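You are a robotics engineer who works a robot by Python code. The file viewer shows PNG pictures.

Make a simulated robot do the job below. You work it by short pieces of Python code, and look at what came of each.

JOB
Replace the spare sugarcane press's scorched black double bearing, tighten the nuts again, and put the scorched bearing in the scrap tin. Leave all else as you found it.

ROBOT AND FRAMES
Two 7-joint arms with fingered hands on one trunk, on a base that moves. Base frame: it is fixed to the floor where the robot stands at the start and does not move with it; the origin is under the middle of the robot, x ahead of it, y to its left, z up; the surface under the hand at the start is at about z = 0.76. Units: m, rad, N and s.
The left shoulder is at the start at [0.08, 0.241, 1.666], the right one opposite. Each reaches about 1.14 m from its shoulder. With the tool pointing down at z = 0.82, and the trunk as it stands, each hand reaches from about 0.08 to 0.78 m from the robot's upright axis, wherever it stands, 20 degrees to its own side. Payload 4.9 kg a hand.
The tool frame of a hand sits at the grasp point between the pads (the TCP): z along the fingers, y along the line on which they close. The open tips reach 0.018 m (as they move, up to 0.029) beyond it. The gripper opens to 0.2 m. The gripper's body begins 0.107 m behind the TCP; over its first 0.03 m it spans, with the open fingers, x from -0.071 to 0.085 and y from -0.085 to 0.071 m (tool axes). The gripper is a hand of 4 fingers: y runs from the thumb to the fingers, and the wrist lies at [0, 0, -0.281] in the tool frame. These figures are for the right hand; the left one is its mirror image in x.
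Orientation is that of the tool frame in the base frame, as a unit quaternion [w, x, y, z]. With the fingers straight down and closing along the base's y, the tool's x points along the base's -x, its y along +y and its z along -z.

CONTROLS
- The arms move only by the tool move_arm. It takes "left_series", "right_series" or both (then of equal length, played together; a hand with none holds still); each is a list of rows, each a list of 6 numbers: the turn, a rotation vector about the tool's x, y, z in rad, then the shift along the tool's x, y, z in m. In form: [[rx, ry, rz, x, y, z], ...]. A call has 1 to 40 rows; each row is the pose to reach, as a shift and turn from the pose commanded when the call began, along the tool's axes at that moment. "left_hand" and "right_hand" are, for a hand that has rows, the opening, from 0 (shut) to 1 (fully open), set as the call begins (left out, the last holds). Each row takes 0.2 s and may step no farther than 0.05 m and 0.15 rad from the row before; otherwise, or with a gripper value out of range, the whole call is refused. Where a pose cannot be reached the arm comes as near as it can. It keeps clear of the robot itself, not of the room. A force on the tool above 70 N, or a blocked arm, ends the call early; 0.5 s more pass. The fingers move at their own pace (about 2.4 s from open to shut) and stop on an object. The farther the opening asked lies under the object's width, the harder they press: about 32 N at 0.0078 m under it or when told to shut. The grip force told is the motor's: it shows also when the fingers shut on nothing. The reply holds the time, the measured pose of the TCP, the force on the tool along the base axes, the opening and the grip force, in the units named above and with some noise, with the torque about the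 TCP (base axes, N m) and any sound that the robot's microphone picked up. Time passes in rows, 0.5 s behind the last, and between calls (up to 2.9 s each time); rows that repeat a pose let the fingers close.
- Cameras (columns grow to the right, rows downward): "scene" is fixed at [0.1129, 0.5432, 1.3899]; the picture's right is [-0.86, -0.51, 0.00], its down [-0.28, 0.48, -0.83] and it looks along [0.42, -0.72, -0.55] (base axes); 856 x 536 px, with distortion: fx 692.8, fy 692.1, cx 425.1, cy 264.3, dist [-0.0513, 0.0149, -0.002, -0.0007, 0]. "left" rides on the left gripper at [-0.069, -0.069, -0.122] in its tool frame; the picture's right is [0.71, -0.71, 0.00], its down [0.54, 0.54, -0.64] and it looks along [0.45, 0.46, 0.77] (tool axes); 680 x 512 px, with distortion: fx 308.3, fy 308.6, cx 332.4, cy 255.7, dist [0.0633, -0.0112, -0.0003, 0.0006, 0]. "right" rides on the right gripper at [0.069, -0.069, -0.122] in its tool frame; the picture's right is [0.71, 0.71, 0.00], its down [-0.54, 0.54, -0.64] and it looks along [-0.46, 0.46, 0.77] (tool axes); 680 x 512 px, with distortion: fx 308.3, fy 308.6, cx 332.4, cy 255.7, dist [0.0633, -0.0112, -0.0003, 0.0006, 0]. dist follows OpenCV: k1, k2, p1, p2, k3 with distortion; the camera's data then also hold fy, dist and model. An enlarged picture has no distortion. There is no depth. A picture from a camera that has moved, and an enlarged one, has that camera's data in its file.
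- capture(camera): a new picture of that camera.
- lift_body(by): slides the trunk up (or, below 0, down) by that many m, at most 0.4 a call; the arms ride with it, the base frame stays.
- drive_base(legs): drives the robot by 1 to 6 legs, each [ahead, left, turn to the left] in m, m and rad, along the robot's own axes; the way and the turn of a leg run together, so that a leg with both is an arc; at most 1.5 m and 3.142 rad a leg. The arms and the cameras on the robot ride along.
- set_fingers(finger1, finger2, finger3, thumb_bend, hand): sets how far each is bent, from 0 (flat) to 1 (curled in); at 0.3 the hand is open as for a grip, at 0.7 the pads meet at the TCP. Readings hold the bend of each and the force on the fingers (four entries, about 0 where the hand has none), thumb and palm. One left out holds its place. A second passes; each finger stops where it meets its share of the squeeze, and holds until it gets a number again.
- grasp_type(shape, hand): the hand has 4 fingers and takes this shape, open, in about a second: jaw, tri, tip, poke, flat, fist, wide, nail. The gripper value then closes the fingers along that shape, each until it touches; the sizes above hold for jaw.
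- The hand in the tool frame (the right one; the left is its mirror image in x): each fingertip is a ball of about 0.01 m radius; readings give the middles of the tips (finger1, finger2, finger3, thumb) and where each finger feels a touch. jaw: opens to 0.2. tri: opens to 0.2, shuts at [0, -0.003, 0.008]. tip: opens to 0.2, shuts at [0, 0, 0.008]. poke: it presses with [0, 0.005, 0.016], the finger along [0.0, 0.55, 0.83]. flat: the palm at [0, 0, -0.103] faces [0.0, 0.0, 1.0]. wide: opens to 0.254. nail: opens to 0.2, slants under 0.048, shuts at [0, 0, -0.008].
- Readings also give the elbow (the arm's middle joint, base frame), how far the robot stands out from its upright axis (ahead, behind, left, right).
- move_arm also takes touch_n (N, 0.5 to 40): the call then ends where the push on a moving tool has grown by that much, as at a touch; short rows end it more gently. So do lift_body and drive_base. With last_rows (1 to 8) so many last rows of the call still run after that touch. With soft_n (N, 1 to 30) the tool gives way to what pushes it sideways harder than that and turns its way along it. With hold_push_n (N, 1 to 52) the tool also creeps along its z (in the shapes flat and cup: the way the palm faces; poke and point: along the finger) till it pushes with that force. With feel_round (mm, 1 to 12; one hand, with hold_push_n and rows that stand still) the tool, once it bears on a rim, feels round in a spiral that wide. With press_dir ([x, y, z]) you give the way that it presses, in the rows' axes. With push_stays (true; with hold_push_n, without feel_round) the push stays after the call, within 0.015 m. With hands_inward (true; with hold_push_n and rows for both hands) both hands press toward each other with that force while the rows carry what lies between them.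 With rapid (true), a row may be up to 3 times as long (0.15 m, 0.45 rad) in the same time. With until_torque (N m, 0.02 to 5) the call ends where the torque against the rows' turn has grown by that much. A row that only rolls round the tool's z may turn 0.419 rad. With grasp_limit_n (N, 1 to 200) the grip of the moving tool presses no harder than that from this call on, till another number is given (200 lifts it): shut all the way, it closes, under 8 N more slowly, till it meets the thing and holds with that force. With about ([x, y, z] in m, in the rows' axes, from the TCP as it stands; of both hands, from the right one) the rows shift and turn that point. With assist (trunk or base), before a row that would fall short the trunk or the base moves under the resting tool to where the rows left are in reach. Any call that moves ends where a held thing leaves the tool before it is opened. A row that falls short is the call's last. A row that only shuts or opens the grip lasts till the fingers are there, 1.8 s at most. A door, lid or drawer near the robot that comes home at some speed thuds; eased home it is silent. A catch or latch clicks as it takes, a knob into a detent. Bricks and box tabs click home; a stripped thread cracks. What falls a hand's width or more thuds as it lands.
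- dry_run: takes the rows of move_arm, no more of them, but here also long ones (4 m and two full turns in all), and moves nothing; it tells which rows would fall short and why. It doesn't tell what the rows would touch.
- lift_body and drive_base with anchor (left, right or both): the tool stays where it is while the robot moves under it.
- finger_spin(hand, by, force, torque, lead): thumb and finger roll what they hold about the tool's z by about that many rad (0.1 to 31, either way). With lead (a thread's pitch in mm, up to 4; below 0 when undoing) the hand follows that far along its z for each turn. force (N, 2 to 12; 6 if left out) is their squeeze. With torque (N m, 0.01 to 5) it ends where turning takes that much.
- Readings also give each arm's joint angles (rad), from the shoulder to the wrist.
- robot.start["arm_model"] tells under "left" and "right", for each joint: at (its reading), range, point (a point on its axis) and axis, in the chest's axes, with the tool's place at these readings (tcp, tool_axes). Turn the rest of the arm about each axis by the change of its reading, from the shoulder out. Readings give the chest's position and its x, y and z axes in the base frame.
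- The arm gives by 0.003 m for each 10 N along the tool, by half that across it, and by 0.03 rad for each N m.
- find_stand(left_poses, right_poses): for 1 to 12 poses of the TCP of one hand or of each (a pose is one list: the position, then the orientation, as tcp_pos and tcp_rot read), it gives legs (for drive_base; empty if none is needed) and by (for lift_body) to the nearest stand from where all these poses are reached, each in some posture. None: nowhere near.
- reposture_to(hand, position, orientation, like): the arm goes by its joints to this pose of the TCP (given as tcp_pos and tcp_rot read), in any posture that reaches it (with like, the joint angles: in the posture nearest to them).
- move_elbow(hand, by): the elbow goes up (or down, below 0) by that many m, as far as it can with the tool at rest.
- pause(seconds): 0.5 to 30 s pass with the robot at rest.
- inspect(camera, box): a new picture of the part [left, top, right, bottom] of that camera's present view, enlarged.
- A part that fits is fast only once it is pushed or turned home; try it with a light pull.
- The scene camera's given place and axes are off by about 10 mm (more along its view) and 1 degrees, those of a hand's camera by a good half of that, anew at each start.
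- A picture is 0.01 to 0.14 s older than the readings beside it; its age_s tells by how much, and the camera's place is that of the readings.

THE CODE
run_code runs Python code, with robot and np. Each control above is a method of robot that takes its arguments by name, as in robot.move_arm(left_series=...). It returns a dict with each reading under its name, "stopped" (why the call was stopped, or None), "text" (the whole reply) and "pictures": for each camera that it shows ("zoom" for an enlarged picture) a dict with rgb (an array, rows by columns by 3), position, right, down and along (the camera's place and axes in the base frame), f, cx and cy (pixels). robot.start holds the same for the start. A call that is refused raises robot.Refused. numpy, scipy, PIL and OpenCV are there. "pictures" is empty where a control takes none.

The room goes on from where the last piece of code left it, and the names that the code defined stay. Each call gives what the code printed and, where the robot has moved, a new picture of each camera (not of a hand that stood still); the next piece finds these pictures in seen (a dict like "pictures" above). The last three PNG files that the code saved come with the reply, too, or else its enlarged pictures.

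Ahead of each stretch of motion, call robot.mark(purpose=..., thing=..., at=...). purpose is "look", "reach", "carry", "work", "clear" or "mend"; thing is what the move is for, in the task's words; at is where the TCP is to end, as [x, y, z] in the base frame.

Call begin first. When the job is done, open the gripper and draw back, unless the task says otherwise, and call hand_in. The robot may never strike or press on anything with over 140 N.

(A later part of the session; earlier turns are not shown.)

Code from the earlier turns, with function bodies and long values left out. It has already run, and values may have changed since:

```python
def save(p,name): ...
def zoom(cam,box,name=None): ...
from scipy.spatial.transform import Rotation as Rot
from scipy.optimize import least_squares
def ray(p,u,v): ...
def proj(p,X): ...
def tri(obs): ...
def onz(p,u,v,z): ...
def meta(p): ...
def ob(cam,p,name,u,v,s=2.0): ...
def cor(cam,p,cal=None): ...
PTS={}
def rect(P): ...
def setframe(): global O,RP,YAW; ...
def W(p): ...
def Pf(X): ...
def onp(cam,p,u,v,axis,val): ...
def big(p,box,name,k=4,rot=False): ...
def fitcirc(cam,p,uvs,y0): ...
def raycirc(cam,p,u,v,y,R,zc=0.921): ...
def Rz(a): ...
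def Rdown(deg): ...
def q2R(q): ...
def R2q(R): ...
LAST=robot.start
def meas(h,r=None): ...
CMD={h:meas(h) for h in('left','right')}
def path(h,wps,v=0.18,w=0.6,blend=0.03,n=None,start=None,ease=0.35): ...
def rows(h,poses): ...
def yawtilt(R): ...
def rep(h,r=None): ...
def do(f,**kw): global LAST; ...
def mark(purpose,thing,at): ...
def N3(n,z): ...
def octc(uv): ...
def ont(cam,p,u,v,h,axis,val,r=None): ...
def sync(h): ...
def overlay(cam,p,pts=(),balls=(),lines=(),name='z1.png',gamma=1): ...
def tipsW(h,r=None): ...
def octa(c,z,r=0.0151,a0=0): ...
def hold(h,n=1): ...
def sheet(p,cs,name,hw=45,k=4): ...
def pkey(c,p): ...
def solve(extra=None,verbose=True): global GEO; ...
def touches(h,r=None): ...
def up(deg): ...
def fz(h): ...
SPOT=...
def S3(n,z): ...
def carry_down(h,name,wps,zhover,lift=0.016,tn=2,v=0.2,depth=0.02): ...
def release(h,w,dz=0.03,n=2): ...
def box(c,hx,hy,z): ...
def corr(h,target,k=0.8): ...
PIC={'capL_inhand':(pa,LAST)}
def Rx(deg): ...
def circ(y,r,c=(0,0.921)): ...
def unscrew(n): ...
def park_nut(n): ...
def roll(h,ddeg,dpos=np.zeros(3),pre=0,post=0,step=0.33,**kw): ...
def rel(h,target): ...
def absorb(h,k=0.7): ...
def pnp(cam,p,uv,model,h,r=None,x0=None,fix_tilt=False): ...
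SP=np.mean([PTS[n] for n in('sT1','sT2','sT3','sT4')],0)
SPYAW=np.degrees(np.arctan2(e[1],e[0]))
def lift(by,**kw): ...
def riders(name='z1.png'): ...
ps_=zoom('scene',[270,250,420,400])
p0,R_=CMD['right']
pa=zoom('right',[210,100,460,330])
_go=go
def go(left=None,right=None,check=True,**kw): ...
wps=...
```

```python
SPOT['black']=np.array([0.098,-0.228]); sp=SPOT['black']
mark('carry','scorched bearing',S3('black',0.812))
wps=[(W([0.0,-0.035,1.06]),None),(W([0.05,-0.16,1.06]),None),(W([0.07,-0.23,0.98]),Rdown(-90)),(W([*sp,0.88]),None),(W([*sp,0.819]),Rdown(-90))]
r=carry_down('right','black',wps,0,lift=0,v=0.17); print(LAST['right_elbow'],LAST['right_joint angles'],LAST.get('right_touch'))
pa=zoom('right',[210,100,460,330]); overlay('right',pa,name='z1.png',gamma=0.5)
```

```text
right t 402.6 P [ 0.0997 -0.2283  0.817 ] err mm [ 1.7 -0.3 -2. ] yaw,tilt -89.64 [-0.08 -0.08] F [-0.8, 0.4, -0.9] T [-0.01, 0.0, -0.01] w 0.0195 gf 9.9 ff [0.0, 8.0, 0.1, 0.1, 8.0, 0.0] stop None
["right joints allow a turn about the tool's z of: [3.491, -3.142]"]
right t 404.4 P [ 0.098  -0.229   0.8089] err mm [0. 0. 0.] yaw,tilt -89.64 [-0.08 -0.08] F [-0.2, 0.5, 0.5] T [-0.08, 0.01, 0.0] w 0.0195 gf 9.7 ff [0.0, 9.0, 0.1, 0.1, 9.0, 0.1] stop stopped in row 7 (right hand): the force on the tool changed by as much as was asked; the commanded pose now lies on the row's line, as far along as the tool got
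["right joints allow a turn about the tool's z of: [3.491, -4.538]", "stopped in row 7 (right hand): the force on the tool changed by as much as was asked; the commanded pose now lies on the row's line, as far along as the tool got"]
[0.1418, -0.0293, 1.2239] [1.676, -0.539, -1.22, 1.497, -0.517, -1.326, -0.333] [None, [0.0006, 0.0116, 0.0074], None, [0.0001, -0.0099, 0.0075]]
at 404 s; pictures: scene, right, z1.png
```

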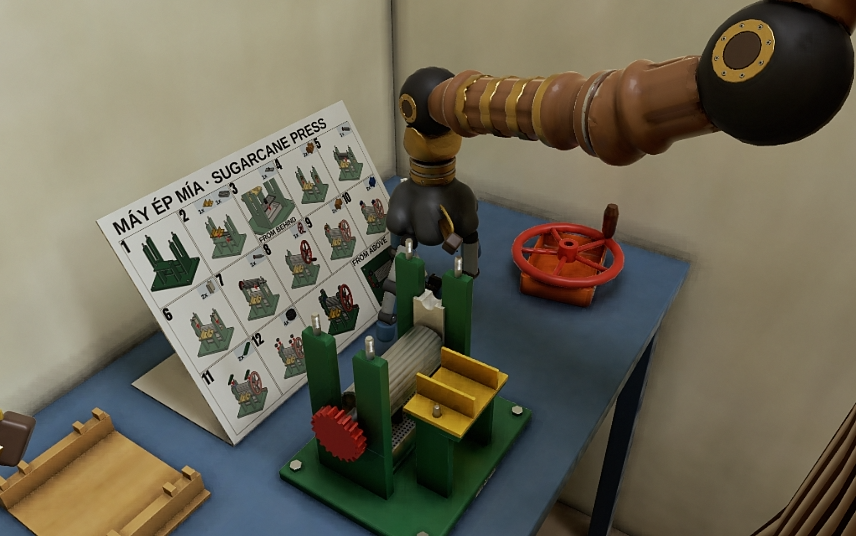

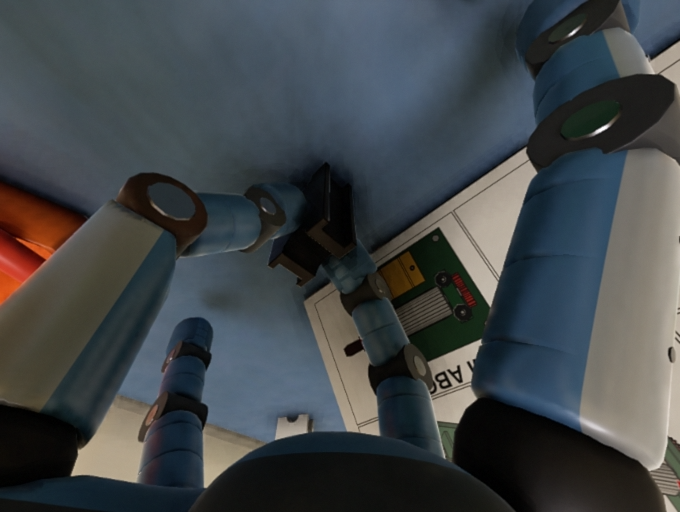

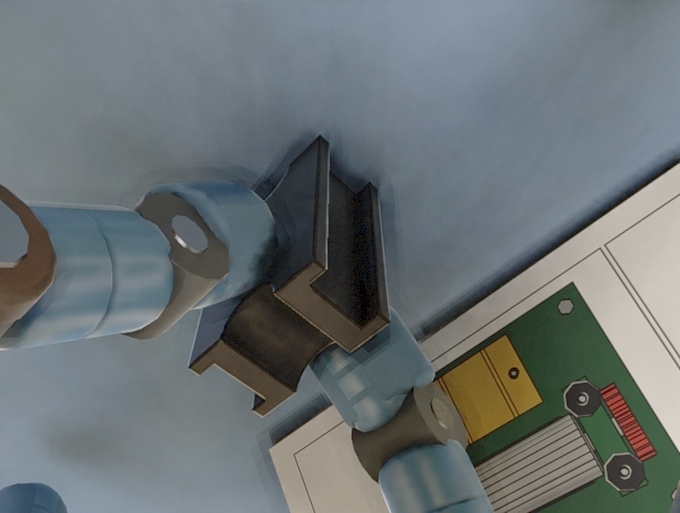

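```python
mark('clear','scorched bearing',S3('black',0.9))
do('set_fingers',hand='right',finger1=0.46,finger3=0.46,finger2=0.6,thumb_bend=0.6); print(LAST['right_fingertips']); rep('right')
PIC['black_down']=(zoom('right',[210,100,460,330]),LAST)
SPP=Pf(SP); RS=Rdown(SPYAW-180)
mark('reach','spare bearing',np.r_[SP[:2],0.805])
ps=path('right',[(W([*SPOT['black'],0.895]),Rdown(-90)),(W([0.10,-0.42,0.90]),Rdown(-105)),(W([SPP[0]-0.01,SPP[1]+0.003,0.885]),RS),(W([SPP[0],SPP[1],0.845]),RS)],v=0.17,blend=0.04)
go(right=ps); print(LAST['right_elbow'],LAST['right_joint angles'],LAST['right_fingertips'])
pa=zoom('right',[210,100,460,330]); overlay('right',pa,[PTS[n] for n in('sT1','sT2','sT3','sT4','sB1','sB2')],name='z1.png',gamma=0.8)
ps_=zoom('scene',[350,100,490,230]); overlay('scene',ps_,[],[(t,0.0105) for t in tipsW('right')],[],'z2.png',0.7)
```

```text
[[0.0957, 0.0004, 0.011], [0.0001, 0.0276, 0.0067], [-0.1007, 0.0, 0.0124], [0.0001, -0.0333, 0.008]]
right t 405.8 P [ 0.098  -0.2288  0.8089] err mm [-0.1 -0.8  0. ] yaw,tilt -89.64 [-0.08 -0.08] F [1.0, -0.4, 0.1] T [0.01, -0.02, 0.02] w 0.0861 gf 0.1 ff [0.0, 0.0, 0.0, 0.0, 0.0, 0.0] stop None
right t 410.3 P [ 0.3042 -0.4832  0.8448] err mm [ 1.2 -0.3 -0.2] yaw,tilt -117.21 [-0.06  0.1 ] F [0.7, 0.4, 0.4] T [-0.01, 0.03, 0.01] w 0.063 gf 0.0 ff [0.0, 0.1, 0.0, 0.0, 0.0, 0.0] stop None
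["right joints allow a turn about the tool's z of: [2.618, -3.665]"]
[0.3182, -0.4003, 1.2744] [0.712, 0.639, -0.995, 0.881, 0.545, -1.302, 0.545] [[0.0701, 0.0003, 0.0081], [0.0005, 0.0342, 0.008], [-0.0709, 0.0005, 0.0076], [-0.0005, -0.0336, 0.0091]]
at 410 s; pictures: scene, right, z1.png, z2.png
```

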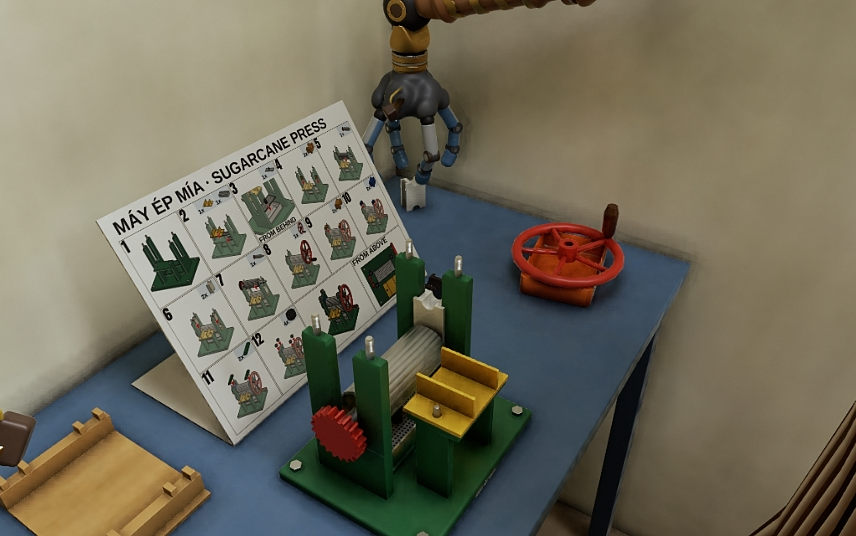

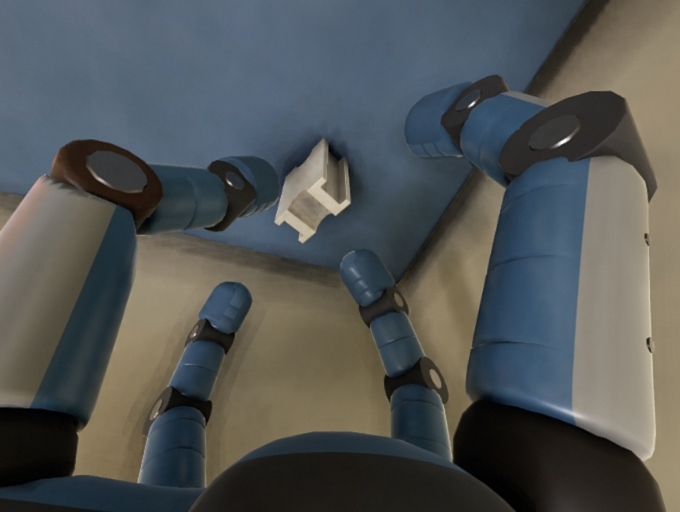

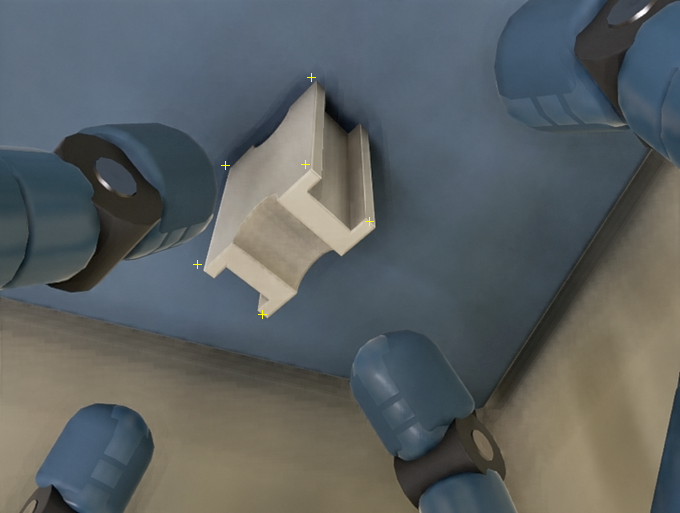

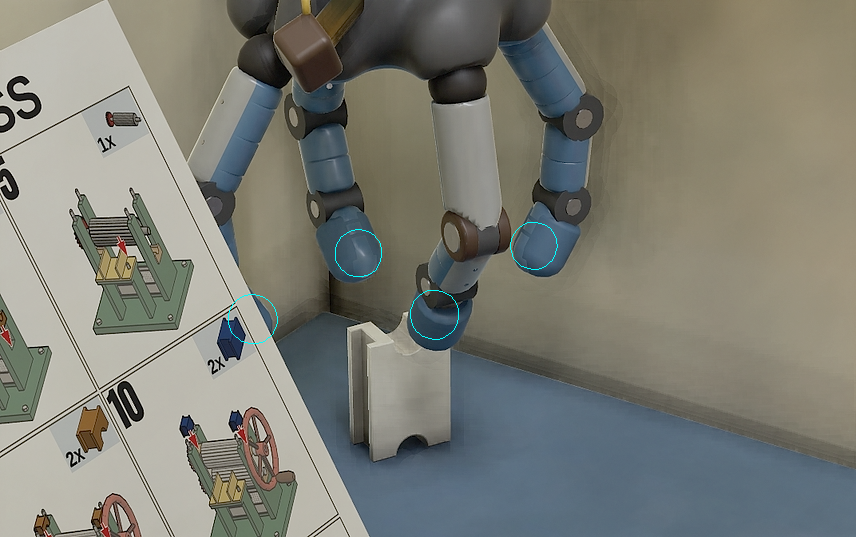

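```python
def fit_upright(obs,model,x0,fixz=None):
    """obs: (cam,pic,uv list with None for unseen); upright pose (x,y,z,yaw deg) in the press's frame"""
    model=np.array(model,float)
    def f(x):
        X=W(model@Rz(np.radians(x[3])).T+[x[0],x[1],x[2] if fixz is None else fixz]); r=[]
        for cam,p,uv in obs:
            q=proj(cor(cam,p),X)
            for a,b in zip(q,uv):
                if b is not None: r+=list(a-b)
        return np.r_[r,(x[2]-x0[2])*(1 if fixz is None else 1e3)]
    s=least_squares(f,x0,x_scale=[.01,.01,.01,5]); return s.x,np.round(s.fun,1)
DB=[(.02,.011,0),(-.02,.011,0),(.02,-.011,0),(-.02,-.011,0),(.02,.011,-.0575),(-.02,.011,-.0575),(.02,-.011,-.0575),(-.02,-.011,-.0575)]
o=[('right',pa,[(311,168),(203,270),(376,226),(266,319),(318,80),None,(362,123),None])]
print(fit_upright(o,DB,[SPP[0],SPP[1],0.8155,SPYAW]))
x,res=fit_upright(o,DB,[SPP[0],SPP[1],0.8155,SPYAW],fixz=0.8155); print(x,res)
```

```text
(array([ 0.3042, -0.4828,  0.8168, 63.0087]), array([-1.4, -1.7, -0.9, -0. , -0.6, -0.5,  1.2, -1.2, -2.7, -1.9,  5.3,  6.2,  0. ]))
[ 0.3044 -0.4835  0.8155 63.0221] [-1.5 -1.4 -0.  -0.6 -1.2 -0.8  1.5 -2.1 -2.8 -1.1  4.8  6.6  0. ]
at 410 s; pictures: none, as the robot has not moved
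```

```python
absorb('right',0.6); RS=Rdown(63.0-180-0.2)
r=go(right=path('right',[(W([0.3043,-0.483,0.808]),RS)],n=5),touch_n=5,grasp_limit_n=10); print(LAST['right_elbow'])
if not r['stopped']:
    do('set_fingers',hand='right',finger2=0.72,thumb_bend=0.72); rep('right'); print(LAST.get('right_touch'),LAST['right_fingertips'])
pa=zoom('right',[210,100,460,330]); overlay('right',pa,name='z1.png',gamma=0.8)
```

```text
right t 412.4 P [ 0.3068 -0.4852  0.8081] err mm [ 2.4 -2.3  0.1] yaw,tilt -117.21 [-0.21  0.14] F [-0.2, 1.0, -0.1] T [0.01, 0.0, -0.01] w 0.0631 gf 0.1 ff [0.0, 0.1, 0.1, 0.0, 0.1, 0.0] stop None
["right joints allow a turn about the tool's z of: [2.618, -3.665]"]
[0.3406, -0.3868, 1.2777]
right t 413.7 P [ 0.3068 -0.4853  0.8081] err mm [ 2.3 -2.4  0.1] yaw,tilt -117.21 [-0.21  0.14] F [-0.3, -0.7, -0.6] T [-0.01, 0.0, 0.02] w 0.0569 gf 0.3 ff [0.0, 0.0, 0.0, 0.0, 0.1, 0.0] stop None
None [[0.0701, 0.0003, 0.0081], [0.0005, 0.0263, 0.008], [-0.07, 0.0003, 0.0077], [0.0001, -0.017, 0.0074]]
at 414 s; pictures: scene, right, z1.png
```

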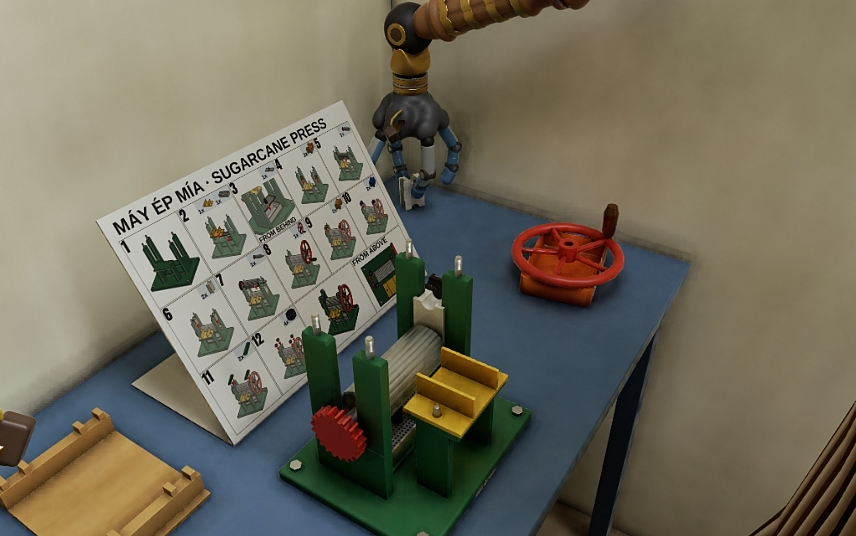

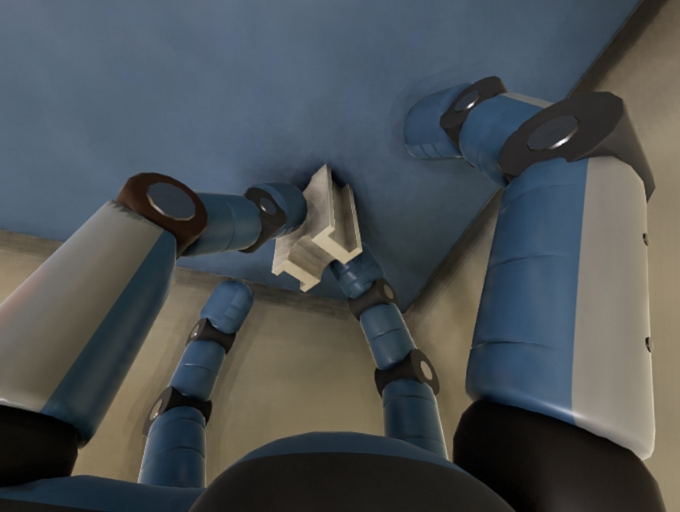

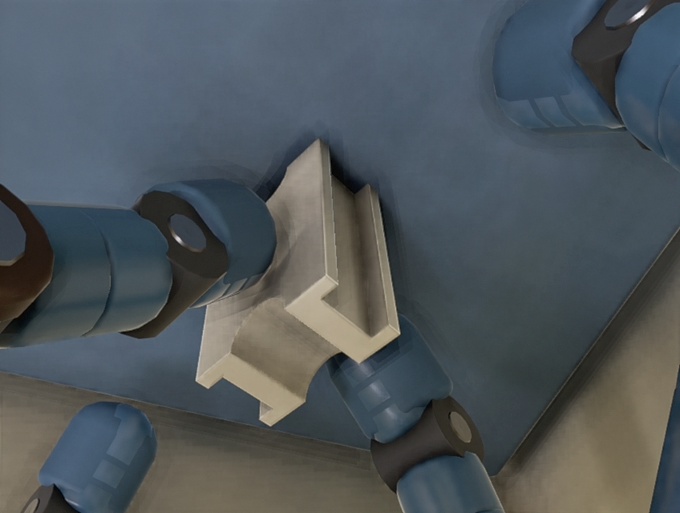

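```python
do('pause',seconds=0.8); rep('right'); print(LAST.get('right_touch'),LAST['right_fingertips'])
pa=zoom('right',[210,100,460,330]); overlay('right',pa,name='z1.png',gamma=0.8)
ps_=zoom('scene',[350,130,490,230]); overlay('scene',ps_,name='z2.png',gamma=0.7)
```

```text
right t 414.7 P [ 0.3063 -0.4827  0.8105] err mm [2.  0.2 2.5] yaw,tilt -117.27 [-0.27  0.24] F [-1.4, 0.6, 4.8] T [-0.02, 0.02, -0.02] w 0.0557 gf 4.8 ff [0.0, 3.7, 0.1, 0.0, 6.0, 0.1] stop None
[None, [-0.0003, 0.0201, 0.0098], None, [0.0003, -0.0024, 0.0104]] [[0.0701, 0.0003, 0.0081], [-0.0003, 0.0272, 0.0109], [-0.07, 0.0003, 0.0077], [0.0004, -0.0096, 0.0079]]
at 415 s; pictures: scene, z1.png, z2.png
```

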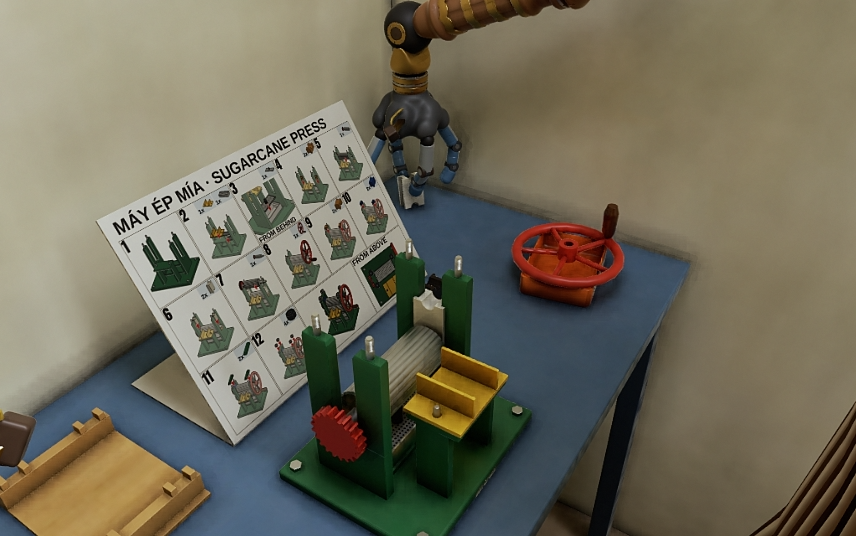

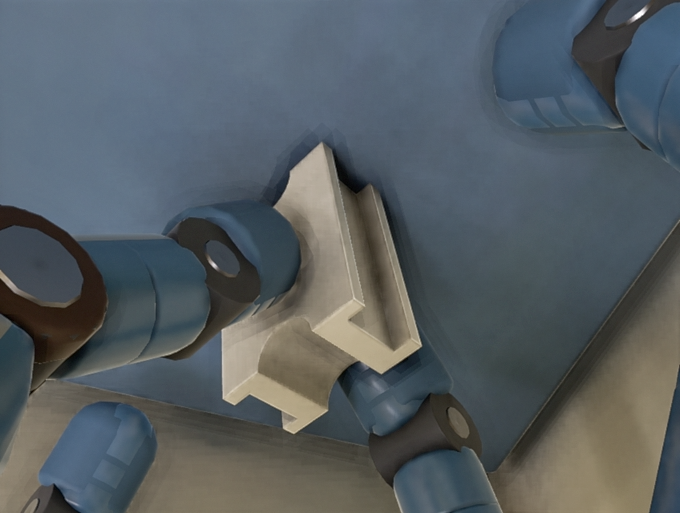

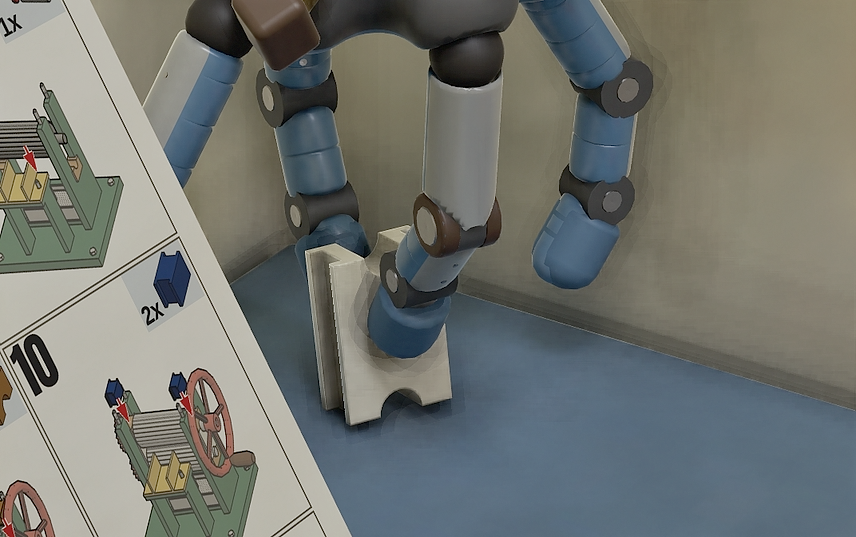

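```python
mark('mend','spare bearing',W([0.3043,-0.483,0.808]))
do('set_fingers',hand='right',thumb_bend=0.635,finger2=0.63); rep('right'); print(LAST.get('right_touch'),LAST['right_fingertips'],LAST['right_bend'])
pa=zoom('right',[210,100,460,330]); overlay('right',pa,name='z1.png',gamma=0.8)
ps_=zoom('scene',[350,130,490,230]); overlay('scene',ps_,name='z2.png',gamma=0.7)
```

```text
right t 416.0 P [ 0.3065 -0.4842  0.8075] err mm [ 2.1 -1.3 -0.5] yaw,tilt -117.27 [-0.11  0.2 ] F [-0.4, 0.2, -0.6] T [-0.01, -0.02, 0.01] w 0.0588 gf 0.1 ff [0.0, 0.0, 0.1, 0.1, 0.0, 0.0] stop None
None [[0.0701, 0.0003, 0.0081], [-0.0002, 0.0274, 0.0088], [-0.07, 0.0003, 0.0077], [0.0001, -0.0236, 0.0085]] [0.46, 0.62, 0.46, 0.65]
at 416 s; pictures: scene, right, z1.png, z2.png
```

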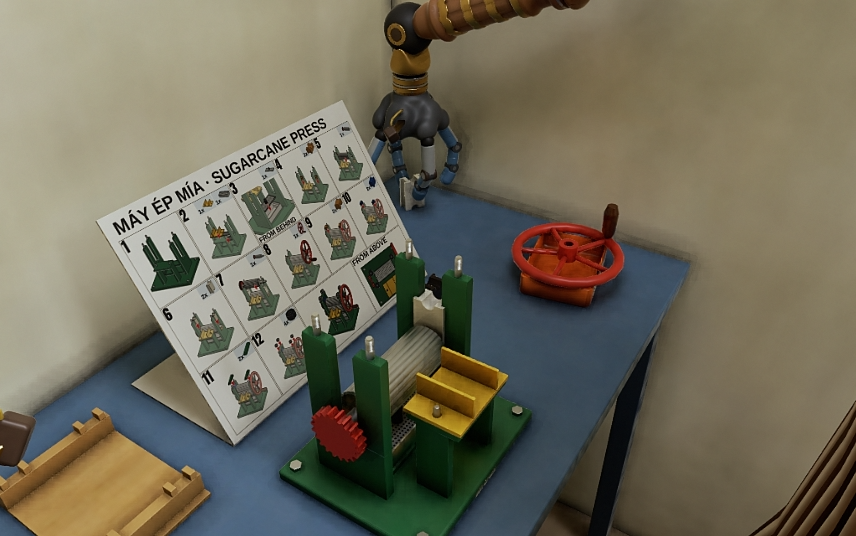

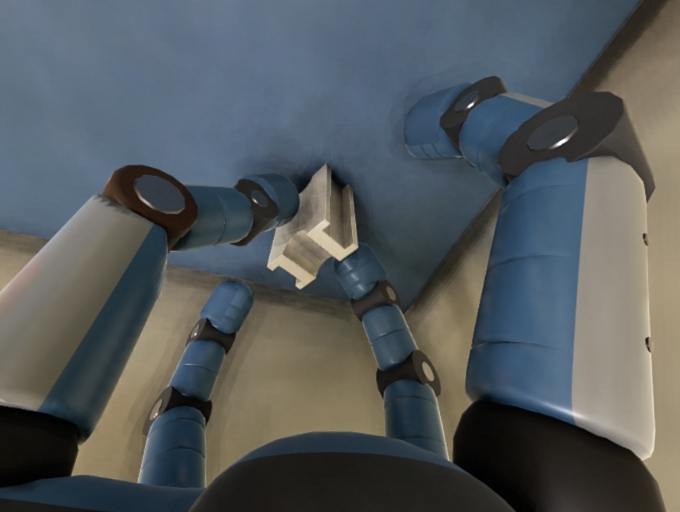

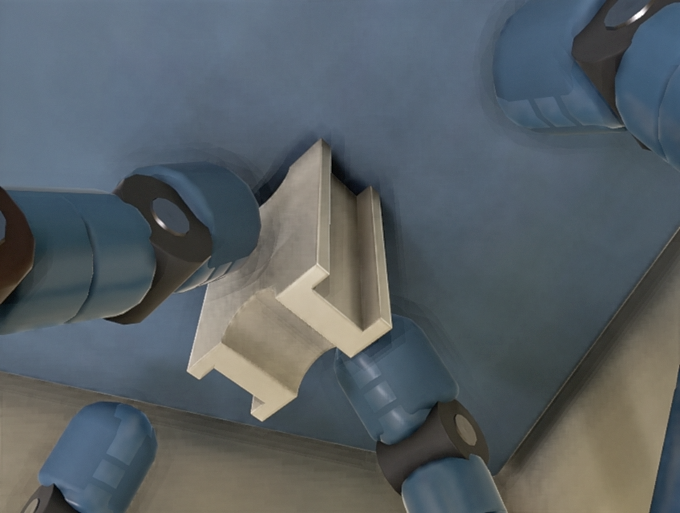

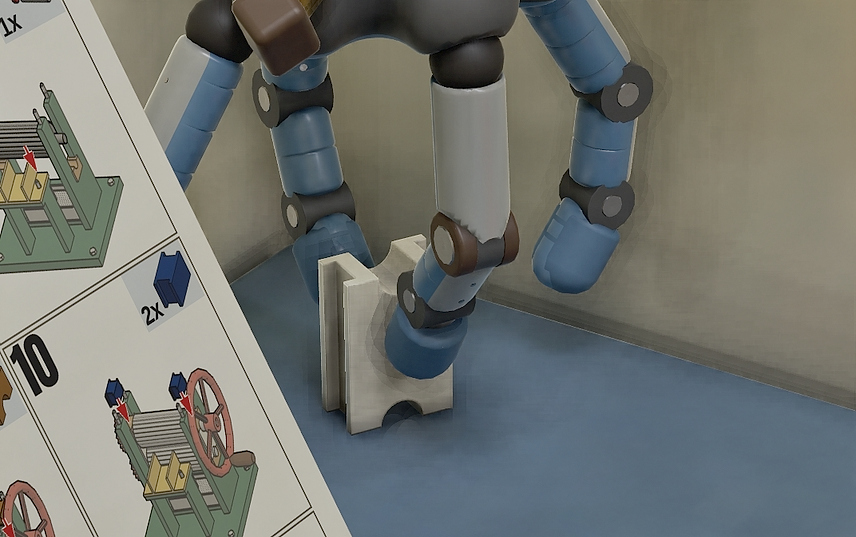

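```python
do('set_fingers',hand='right',thumb_bend=0.657,finger2=0.652); print(LAST.get('right_touch'),LAST['right_fingertips'],LAST['right_finger forces'])
do('set_fingers',hand='right',thumb_bend=0.683,finger2=0.677); rep('right'); print(LAST.get('right_touch'),LAST['right_fingertips'],LAST['right_bend'])
pa=zoom('right',[210,100,460,330]); overlay('right',pa,name='z1.png',gamma=0.8)
```

```text
None [[0.0701, 0.0003, 0.0081], [-0.0002, 0.0223, 0.0078], [-0.07, 0.0003, 0.0077], [-0.0001, -0.0229, 0.0078]] [0.1, 0.0, 0.0, 0.0, 0.0, 0.0]
right t 418.6 P [ 0.3055 -0.4835  0.809 ] err mm [ 1.1 -0.5  1. ] yaw,tilt -117.27 [-0.27  0.24] F [0.0, 0.7, 2.8] T [-0.01, -0.01, -0.03] w 0.0564 gf 6.4 ff [0.1, 5.2, 0.1, 0.0, 6.0, 0.0] stop None
[None, [-0.0002, 0.0152, 0.0106], None, [0.0001, -0.0072, 0.0099]] [[0.0701, 0.0003, 0.0081], [-0.0004, 0.0229, 0.01], [-0.07, 0.0003, 0.0077], [0.0003, -0.0148, 0.0103]] [0.46, 0.64, 0.46, 0.69]
at 419 s; pictures: scene, z1.png
```

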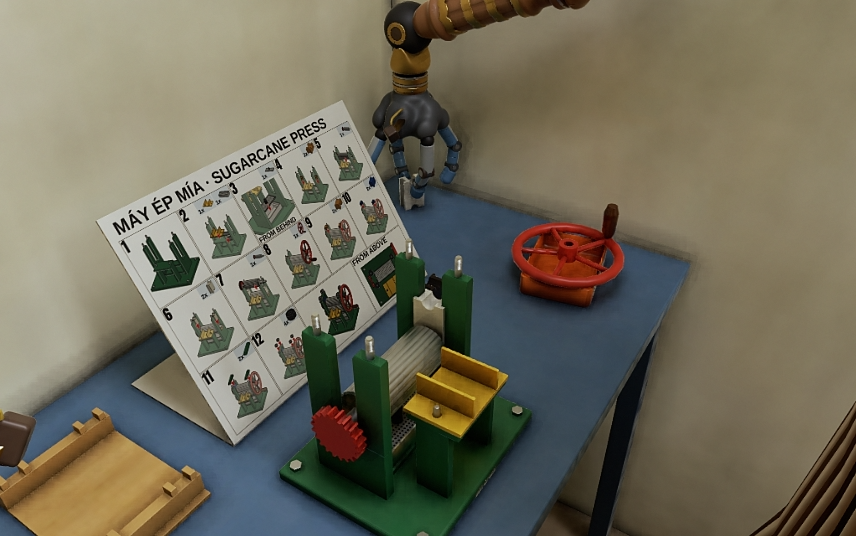

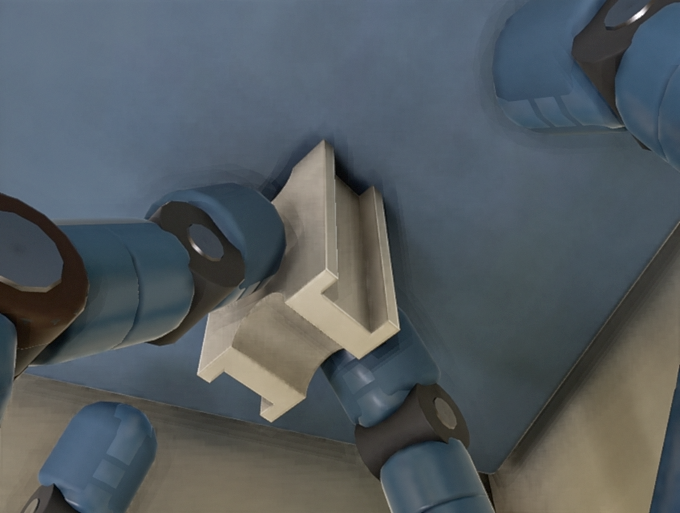

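```python
mark('carry','spare bearing',W([0,0.0785,0.916]))
p0,R_=CMD['right']
go(right=path('right',[(p0+RP@[-0.01,0.005,0.035],None)],v=0.08)); print(LAST['right_elbow'],LAST.get('right_touch'))
r=do('move_elbow',hand='right',by=-0.06); rep('right'); print(LAST['right_elbow'],LAST['right_joint angles'])
pa=zoom('right',[210,100,460,330]); overlay('right',pa,name='z1.png',gamma=0.8)
```

```text
right t 420.1 P [ 0.2964 -0.4778  0.8427] err mm [ 2.1  0.1 -0.3] yaw,tilt -117.11 [-0.27  0.24] F [0.6, -0.2, -0.5] T [0.01, -0.02, 0.03] w 0.0565 gf 5.6 ff [0.0, 5.6, 0.0, 0.0, 5.5, 0.0] stop None
["right joints allow a turn about the tool's z of: [2.618, -3.84]"]
[0.3053, -0.4026, 1.2629] [None, [0.0, 0.0145, 0.0095], None, [0.0003, -0.007, 0.0092]]
['right hand out of reach, approached as far as the arm can: row 1']
right t 422.2 P [ 0.2964 -0.4775  0.843 ] err mm [ 2.1  0.4 -0. ] yaw,tilt -117.11 [-0.21  0.14] F [-0.7, -1.1, -0.8] T [0.02, -0.01, 0.01] w 0.0562 gf 5.7 ff [0.1, 5.4, 0.0, 0.1, 5.3, 0.0] stop None
[0.3076, -0.3234, 1.2383] [0.396, 0.482, -0.244, 0.927, 0.115, -1.391, 0.323]
at 422 s; pictures: scene, right, z1.png
```

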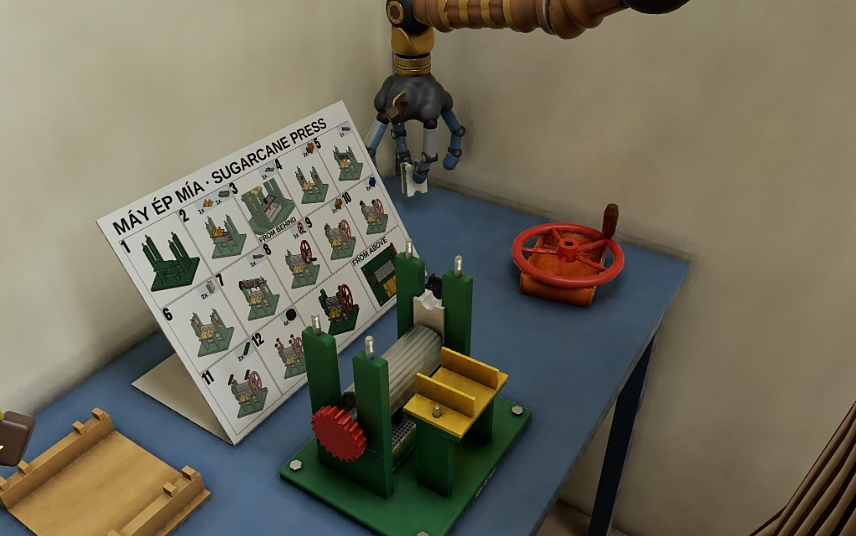

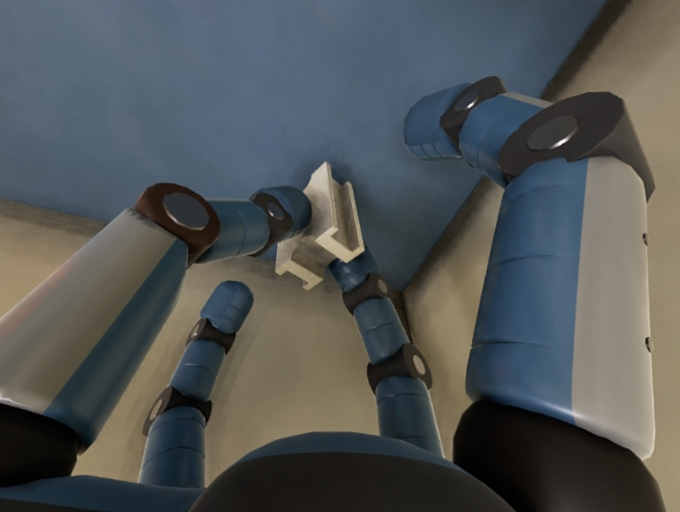

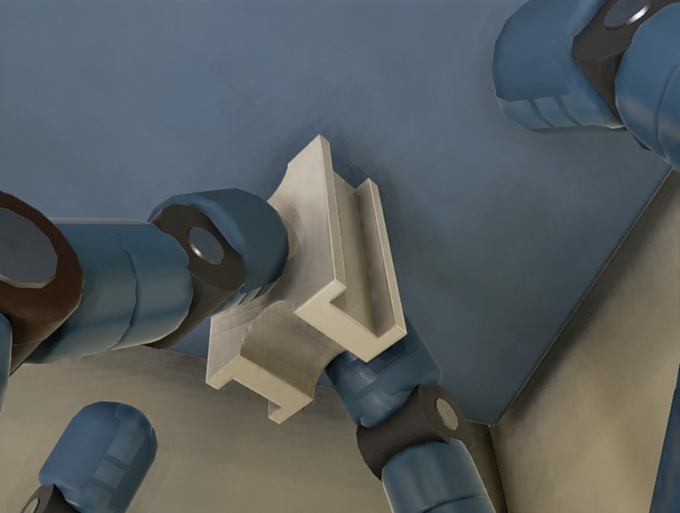

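```python
go(right=path('right',[(W([0.12,-0.43,0.86]),Rdown(-98))],v=0.15)); print(LAST['right_elbow'],LAST['right_joint angles'])
go(right=path('right',[(W([0.09,-0.37,0.90]),Rdown(-80))],n=7),right_hand=0.0,grasp_limit_n=10); print(LAST['right_elbow'],LAST.get('right_touch'),LAST['right_fingertips'])
pa=zoom('right',[210,100,460,330]); overlay('right',pa,name='z1.png',gamma=0.8)
```

```text
right t 425.4 P [ 0.1222 -0.4303  0.8601] err mm [ 2.2 -0.4  0.1] yaw,tilt -97.92 [0.19 0.31] F [-0.5, 0.3, -1.0] T [0.02, 0.01, 0.0] w 0.0562 gf 4.9 ff [0.0, 5.5, 0.0, 0.0, 5.3, 0.0] stop None
["right joints allow a turn about the tool's z of: [2.967, -2.967]"]
[0.1274, -0.2555, 1.169] [0.501, 0.019, -0.262, 1.585, 0.003, -1.602, -0.054]
right t 427.3 P [ 0.0917 -0.3695  0.9005] err mm [1.7 0.4 0.5] yaw,tilt -79.75 [-0.1   0.24] F [-0.4, 0.3, -0.3] T [0.0, 0.0, 0.03] w 0.0113 gf 9.4 ff [0.0, 11.3, 0.0, 0.1, 11.1, 0.0] stop None
["right joints allow a turn about the tool's z of: [3.316, -2.618]"]
[0.0906, -0.2336, 1.1675] [None, [-0.0001, 0.0145, 0.0103], None, [-0.001, -0.0084, 0.0091]] [[0.1184, -0.0006, 0.0062], [-0.0004, 0.0213, 0.0093], [-0.1163, 0.0002, 0.0053], [0.0005, -0.0149, 0.0093]]
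at 427 s; pictures: scene, right, z1.png
```

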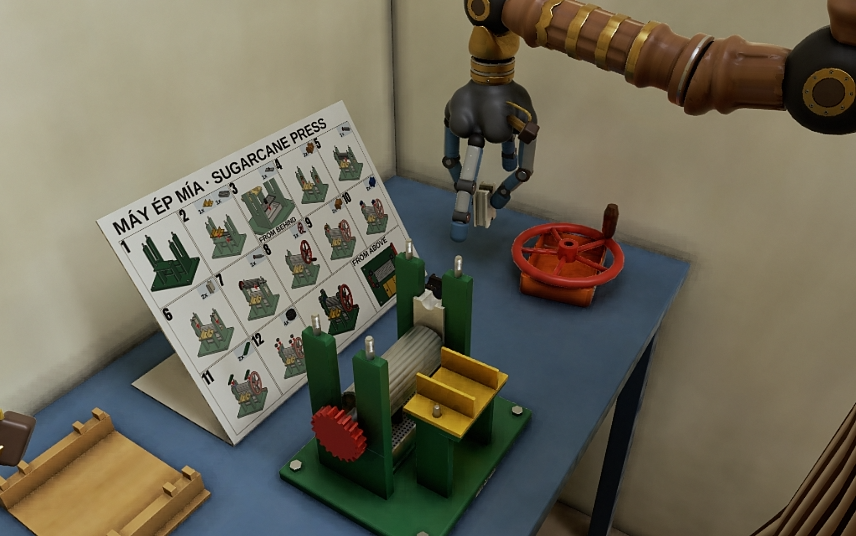

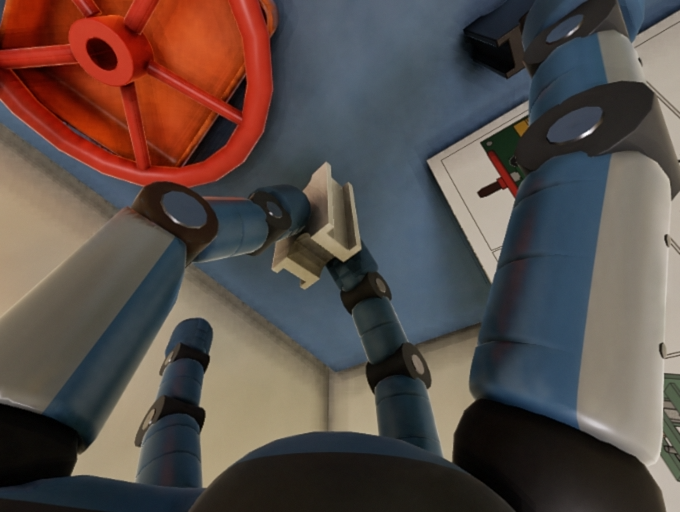

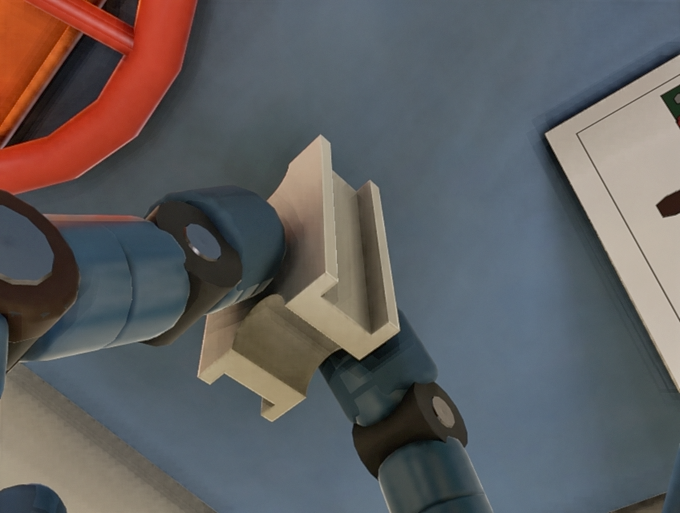

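```python
DBT=[(.0195,-.0105,0),(-.0195,-.0105,0),(.0195,.0105,0),(-.0195,.0105,0),(.0195,-.0105,.0575),(.0195,.0105,.0575)]
kb=pnp('right',PIC['black_out'][0],[(317,262),(190,367),(388,321),(262,414),(321,137),(370,183)],DBT,'right',PIC['black_out'][1]); print('black',kb)
kw_=pnp('right',pa,[(329,274),(197,377),(400,330),(272,422),(322,135),(372,181)],DBT,'right'); print('white',kw_)
def T4(p,R): M=np.eye(4); M[:3,:3]=R; M[:3,3]=p; return M
Tb=T4(kb[0],Rot.from_rotvec(np.radians(kb[1])).as_matrix()); Tw=T4(kw_[0],Rot.from_rotvec(np.radians(kw_[1])).as_matrix())
Hb=T4(*meas('right',PIC['black_out'][1]))
Hw=Hb@Tb@np.linalg.inv(Tw); print('hand for white',Pf(Hw[:3,3]),yawtilt(Hw[:3,:3]))
print('black in press frame',Pf((Hb@Tb)[:3,3]),yawtilt((Hb@Tb)[:3,:3]))
```

```text
black (array([-0.0016,  0.0024, -0.008 ]), array([1.5982, 0.1201, 0.9389]), np.float64(3.773788688486462))
white (array([ 0.0011,  0.0042, -0.008 ]), array([4.7929, 0.5808, 1.1026]), np.float64(3.380280228616556))
hand for white [0.0022 0.0782 1.0207] (0.15, array([-0.62, -3.05]))
black in press frame [0.001  0.082  1.0289] (-0.94, array([0.21, 1.7 ]))
at 427 s; pictures: none, as the robot has not moved
```

```python
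RW=Hw[:3,:3]; PWh=Hw[:3,3]
absorb('right',0.8)
ps=path('right',[(W([0.07,-0.30,1.0]),None),(W([0.04,-0.17,1.065]),None),(W([0.002,0.078,1.065]),RW),(PWh+[0,0,0.004],RW)],v=0.17,blend=0.04)
go(right=ps+[ps[-1]]); print(LAST['right_elbow'],LAST.get('right_touch'))
pa=zoom('right',[210,100,460,330]); overlay('right',pa,name='z1.png',gamma=0.7)
ps_=zoom('scene',[270,250,420,400]); overlay('scene',ps_,name='z2.png',gamma=0.7)
riders('z3.png')
```

```text
right t 436.5 P [0.0003 0.0768 1.0242] err mm [-1.9 -1.4 -0.5] yaw,tilt 0.33 [-0.74 -2.62] F [-0.1, -0.7, -0.5] T [0.0, -0.03, -0.02] w 0.0117 gf 9.8 ff [0.0, 11.3, 0.0, 0.1, 11.2, 0.0] stop None
["right joints allow a turn about the tool's z of: [4.538, -2.094]"]
[0.0188, 0.0713, 1.2961] [None, [-0.0001, 0.0151, 0.01], None, [0.0004, -0.0074, 0.0093]]
at 437 s; pictures: scene, right, z1.png, z2.png, z3.png
```

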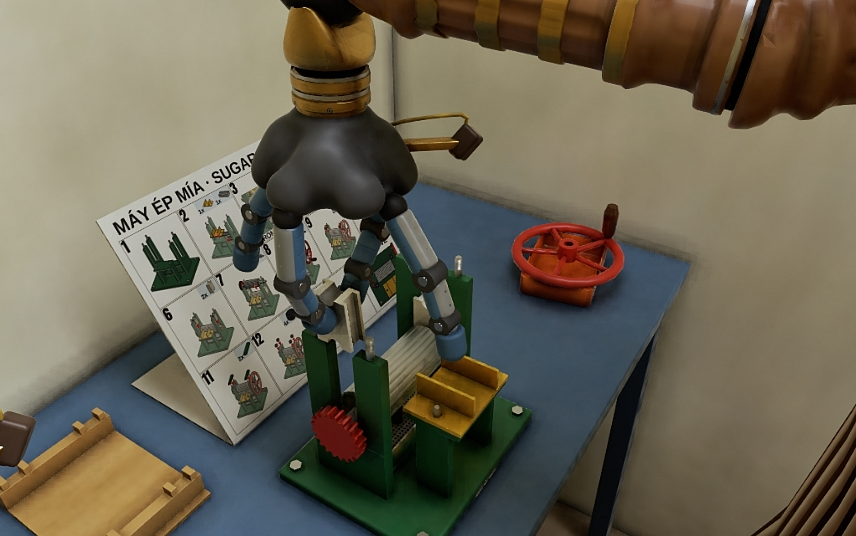

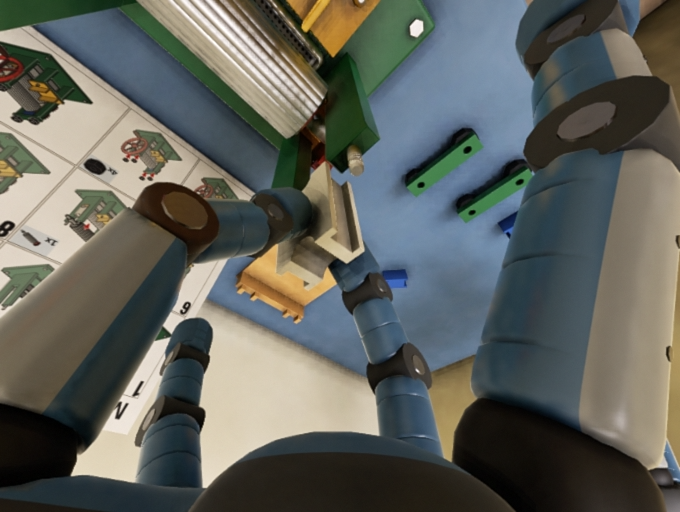

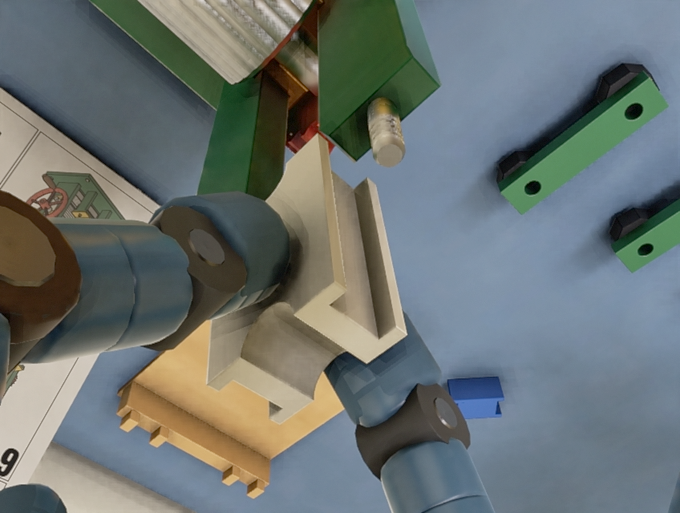

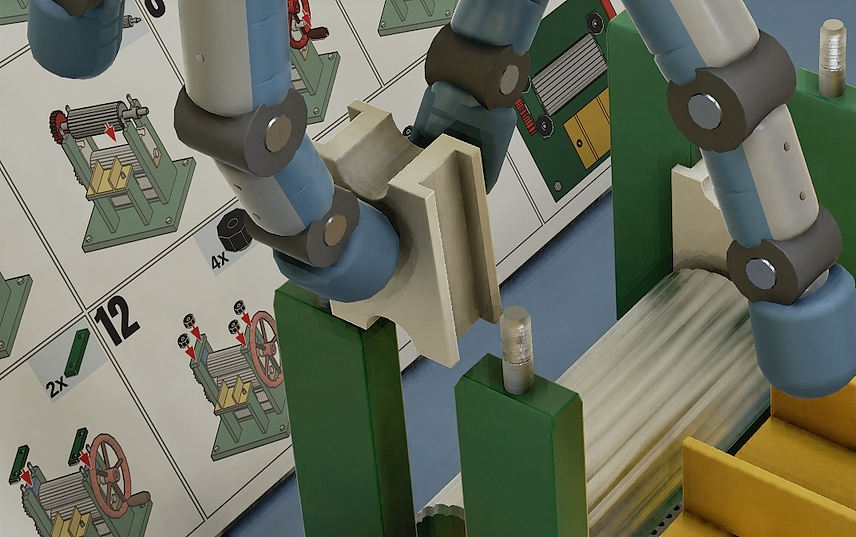

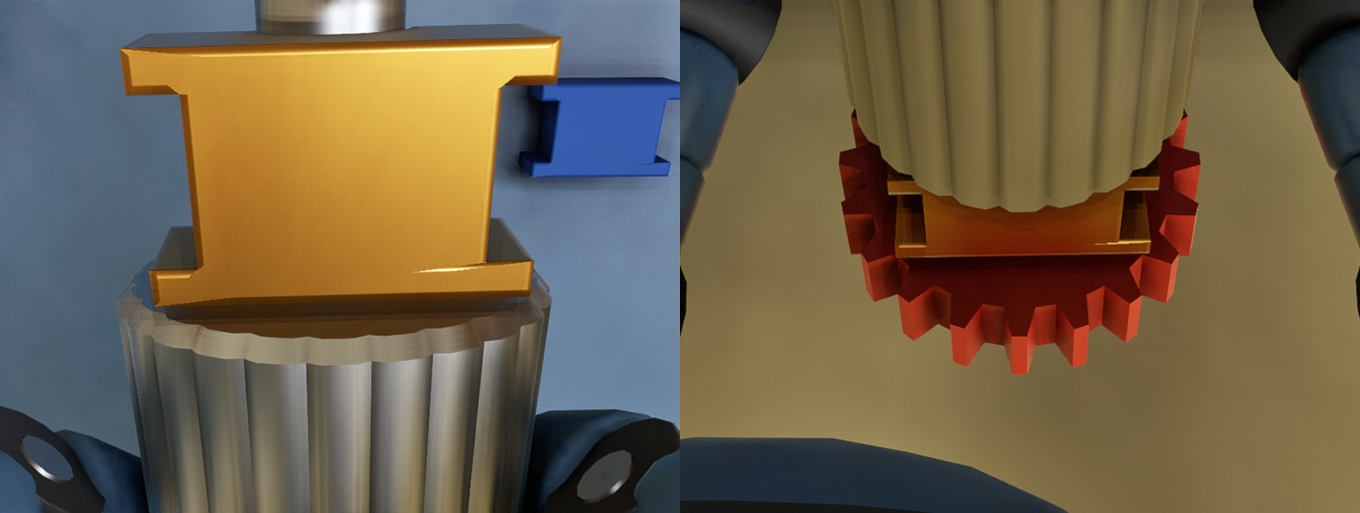

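```python
def fit6(obs,model,X0):
    model=np.array(model,float)
    def f(x):
        X=W(x[:3]+model@Rot.from_rotvec(x[3:]).as_matrix().T); r=[]
        for cam,p,uv in obs:
            for a,b in zip(proj(cor(cam,p),X),uv):
                if b is not None: r+=list(a-b)
        return np.array(r)
    s=least_squares(f,np.r_[X0,0,0,0],x_scale=0.01,loss='soft_l1',f_scale=2); return s.x,np.round(s.fun,0)
h=.0575
DB6=[(-.0197,-.0107,h),(.0197,-.0107,h),(-.0197,.0107,h),(.0197,.0107,h),(-.0197,-.0107,0),(-.0197,.0107,0),(.0197,.0107,0)]
xb,rb=fit6([('right',PIC['black_out'][0],[(317,262),(190,367),(388,321),(262,414),(321,137),(370,183),None]),('scene',PIC['black_out_s'],[(492,156),(366,106),(440,195),(314,147),(501,335),(455,377),(332,326)])],DB6,[0,.079,.97])
xw,rw=fit6([('right',pa,[(341,281),(207,382),(407,334),(279,424),(320,134),(369,178),None]),('scene',ps_,[(480,150),(355,99),(428,193),None,(501,322),(452,368),(330,313)])],DB6,[0,.079,.97])
print('black',xb[:3],np.degrees(xb[3:]),rb); print('white',xw[:3],np.degrees(xw[3:]),rw)
print('studs in right cam',onp('right',PIC['black_out'][0],383,159,2,0.9895),onp('right',pa,391,154,2,0.9895))
print('studs in scene',onp('scene',ps_,515,314,2,0.9895))
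print('post top near: corners',[onp('scene',ps_,*uv,2,0.9655) for uv in[(466,377),(489,355),(551,414),(577,395)]])
```

```text
black [-0.0006  0.0813  0.9722] [0.299  0.4142 0.6723] [-3. -7. -0. -3.  2. -4.  3. -1.  1. -5. 10.  3. -4. -3. -1. -1. -5.  2. -3. -0.  0. -5. -4. -1.  1. -2.]
white [0.0001 0.0804 0.9751] [-3.8219 -0.0055 -0.1707] [-4. -3. -1.  1.  2. -1.  1. -0.  0. -3.  8.  4. -2. -1.  1. -0. -4.  4. -1. -4. -2. -0.  2.  0.]
studs in right cam [-0.031   0.0803  0.9895] [-0.0317  0.081   0.9895]
studs in scene [-0.0323  0.079   0.9895]
post top near: corners [array([-0.0186,  0.0841,  0.9655]), array([-0.0184,  0.074 ,  0.9655]), array([-0.0456,  0.0835,  0.9655]), array([-0.047 ,  0.074 ,  0.9655])]
at 437 s; pictures: none, as the robot has not moved
```

```python
def pivot(pose,pt,Rw):
    p,R=pose; return (pt+Rw@(p-pt),Rw@R)
Rw=RP@Rot.from_rotvec(np.radians([3.9,0.1,0.3])).as_matrix()@RP.T
p1,R1=pivot(CMD['right'],W(xw[:3]),Rw)
go(right=path('right',[(p1-[0,0,0.004],R1)],n=3)+[(p1-[0,0,0.004],R1)])
pa=zoom('right',[210,100,460,330]); overlay('right',pa,name='z1.png',gamma=0.7)
ps_=zoom('scene',[270,250,420,400]); overlay('scene',ps_,name='z2.png',gamma=0.7)
```

```text
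right t 437.8 P [-0.0011  0.0737  1.0197] err mm [-3.5 -1.  -0.7] yaw,tilt 0.76 [-0.8  -6.85] F [-0.3, 0.4, -0.2] T [-0.01, -0.02, 0.0] w 0.0117 gf 10.6 ff [0.1, 11.2, 0.1, 0.0, 11.3, 0.0] stop None
["right joints allow a turn about the tool's z of: [4.712, -2.094]"]
at 438 s; pictures: scene, right, z1.png, z2.png
```

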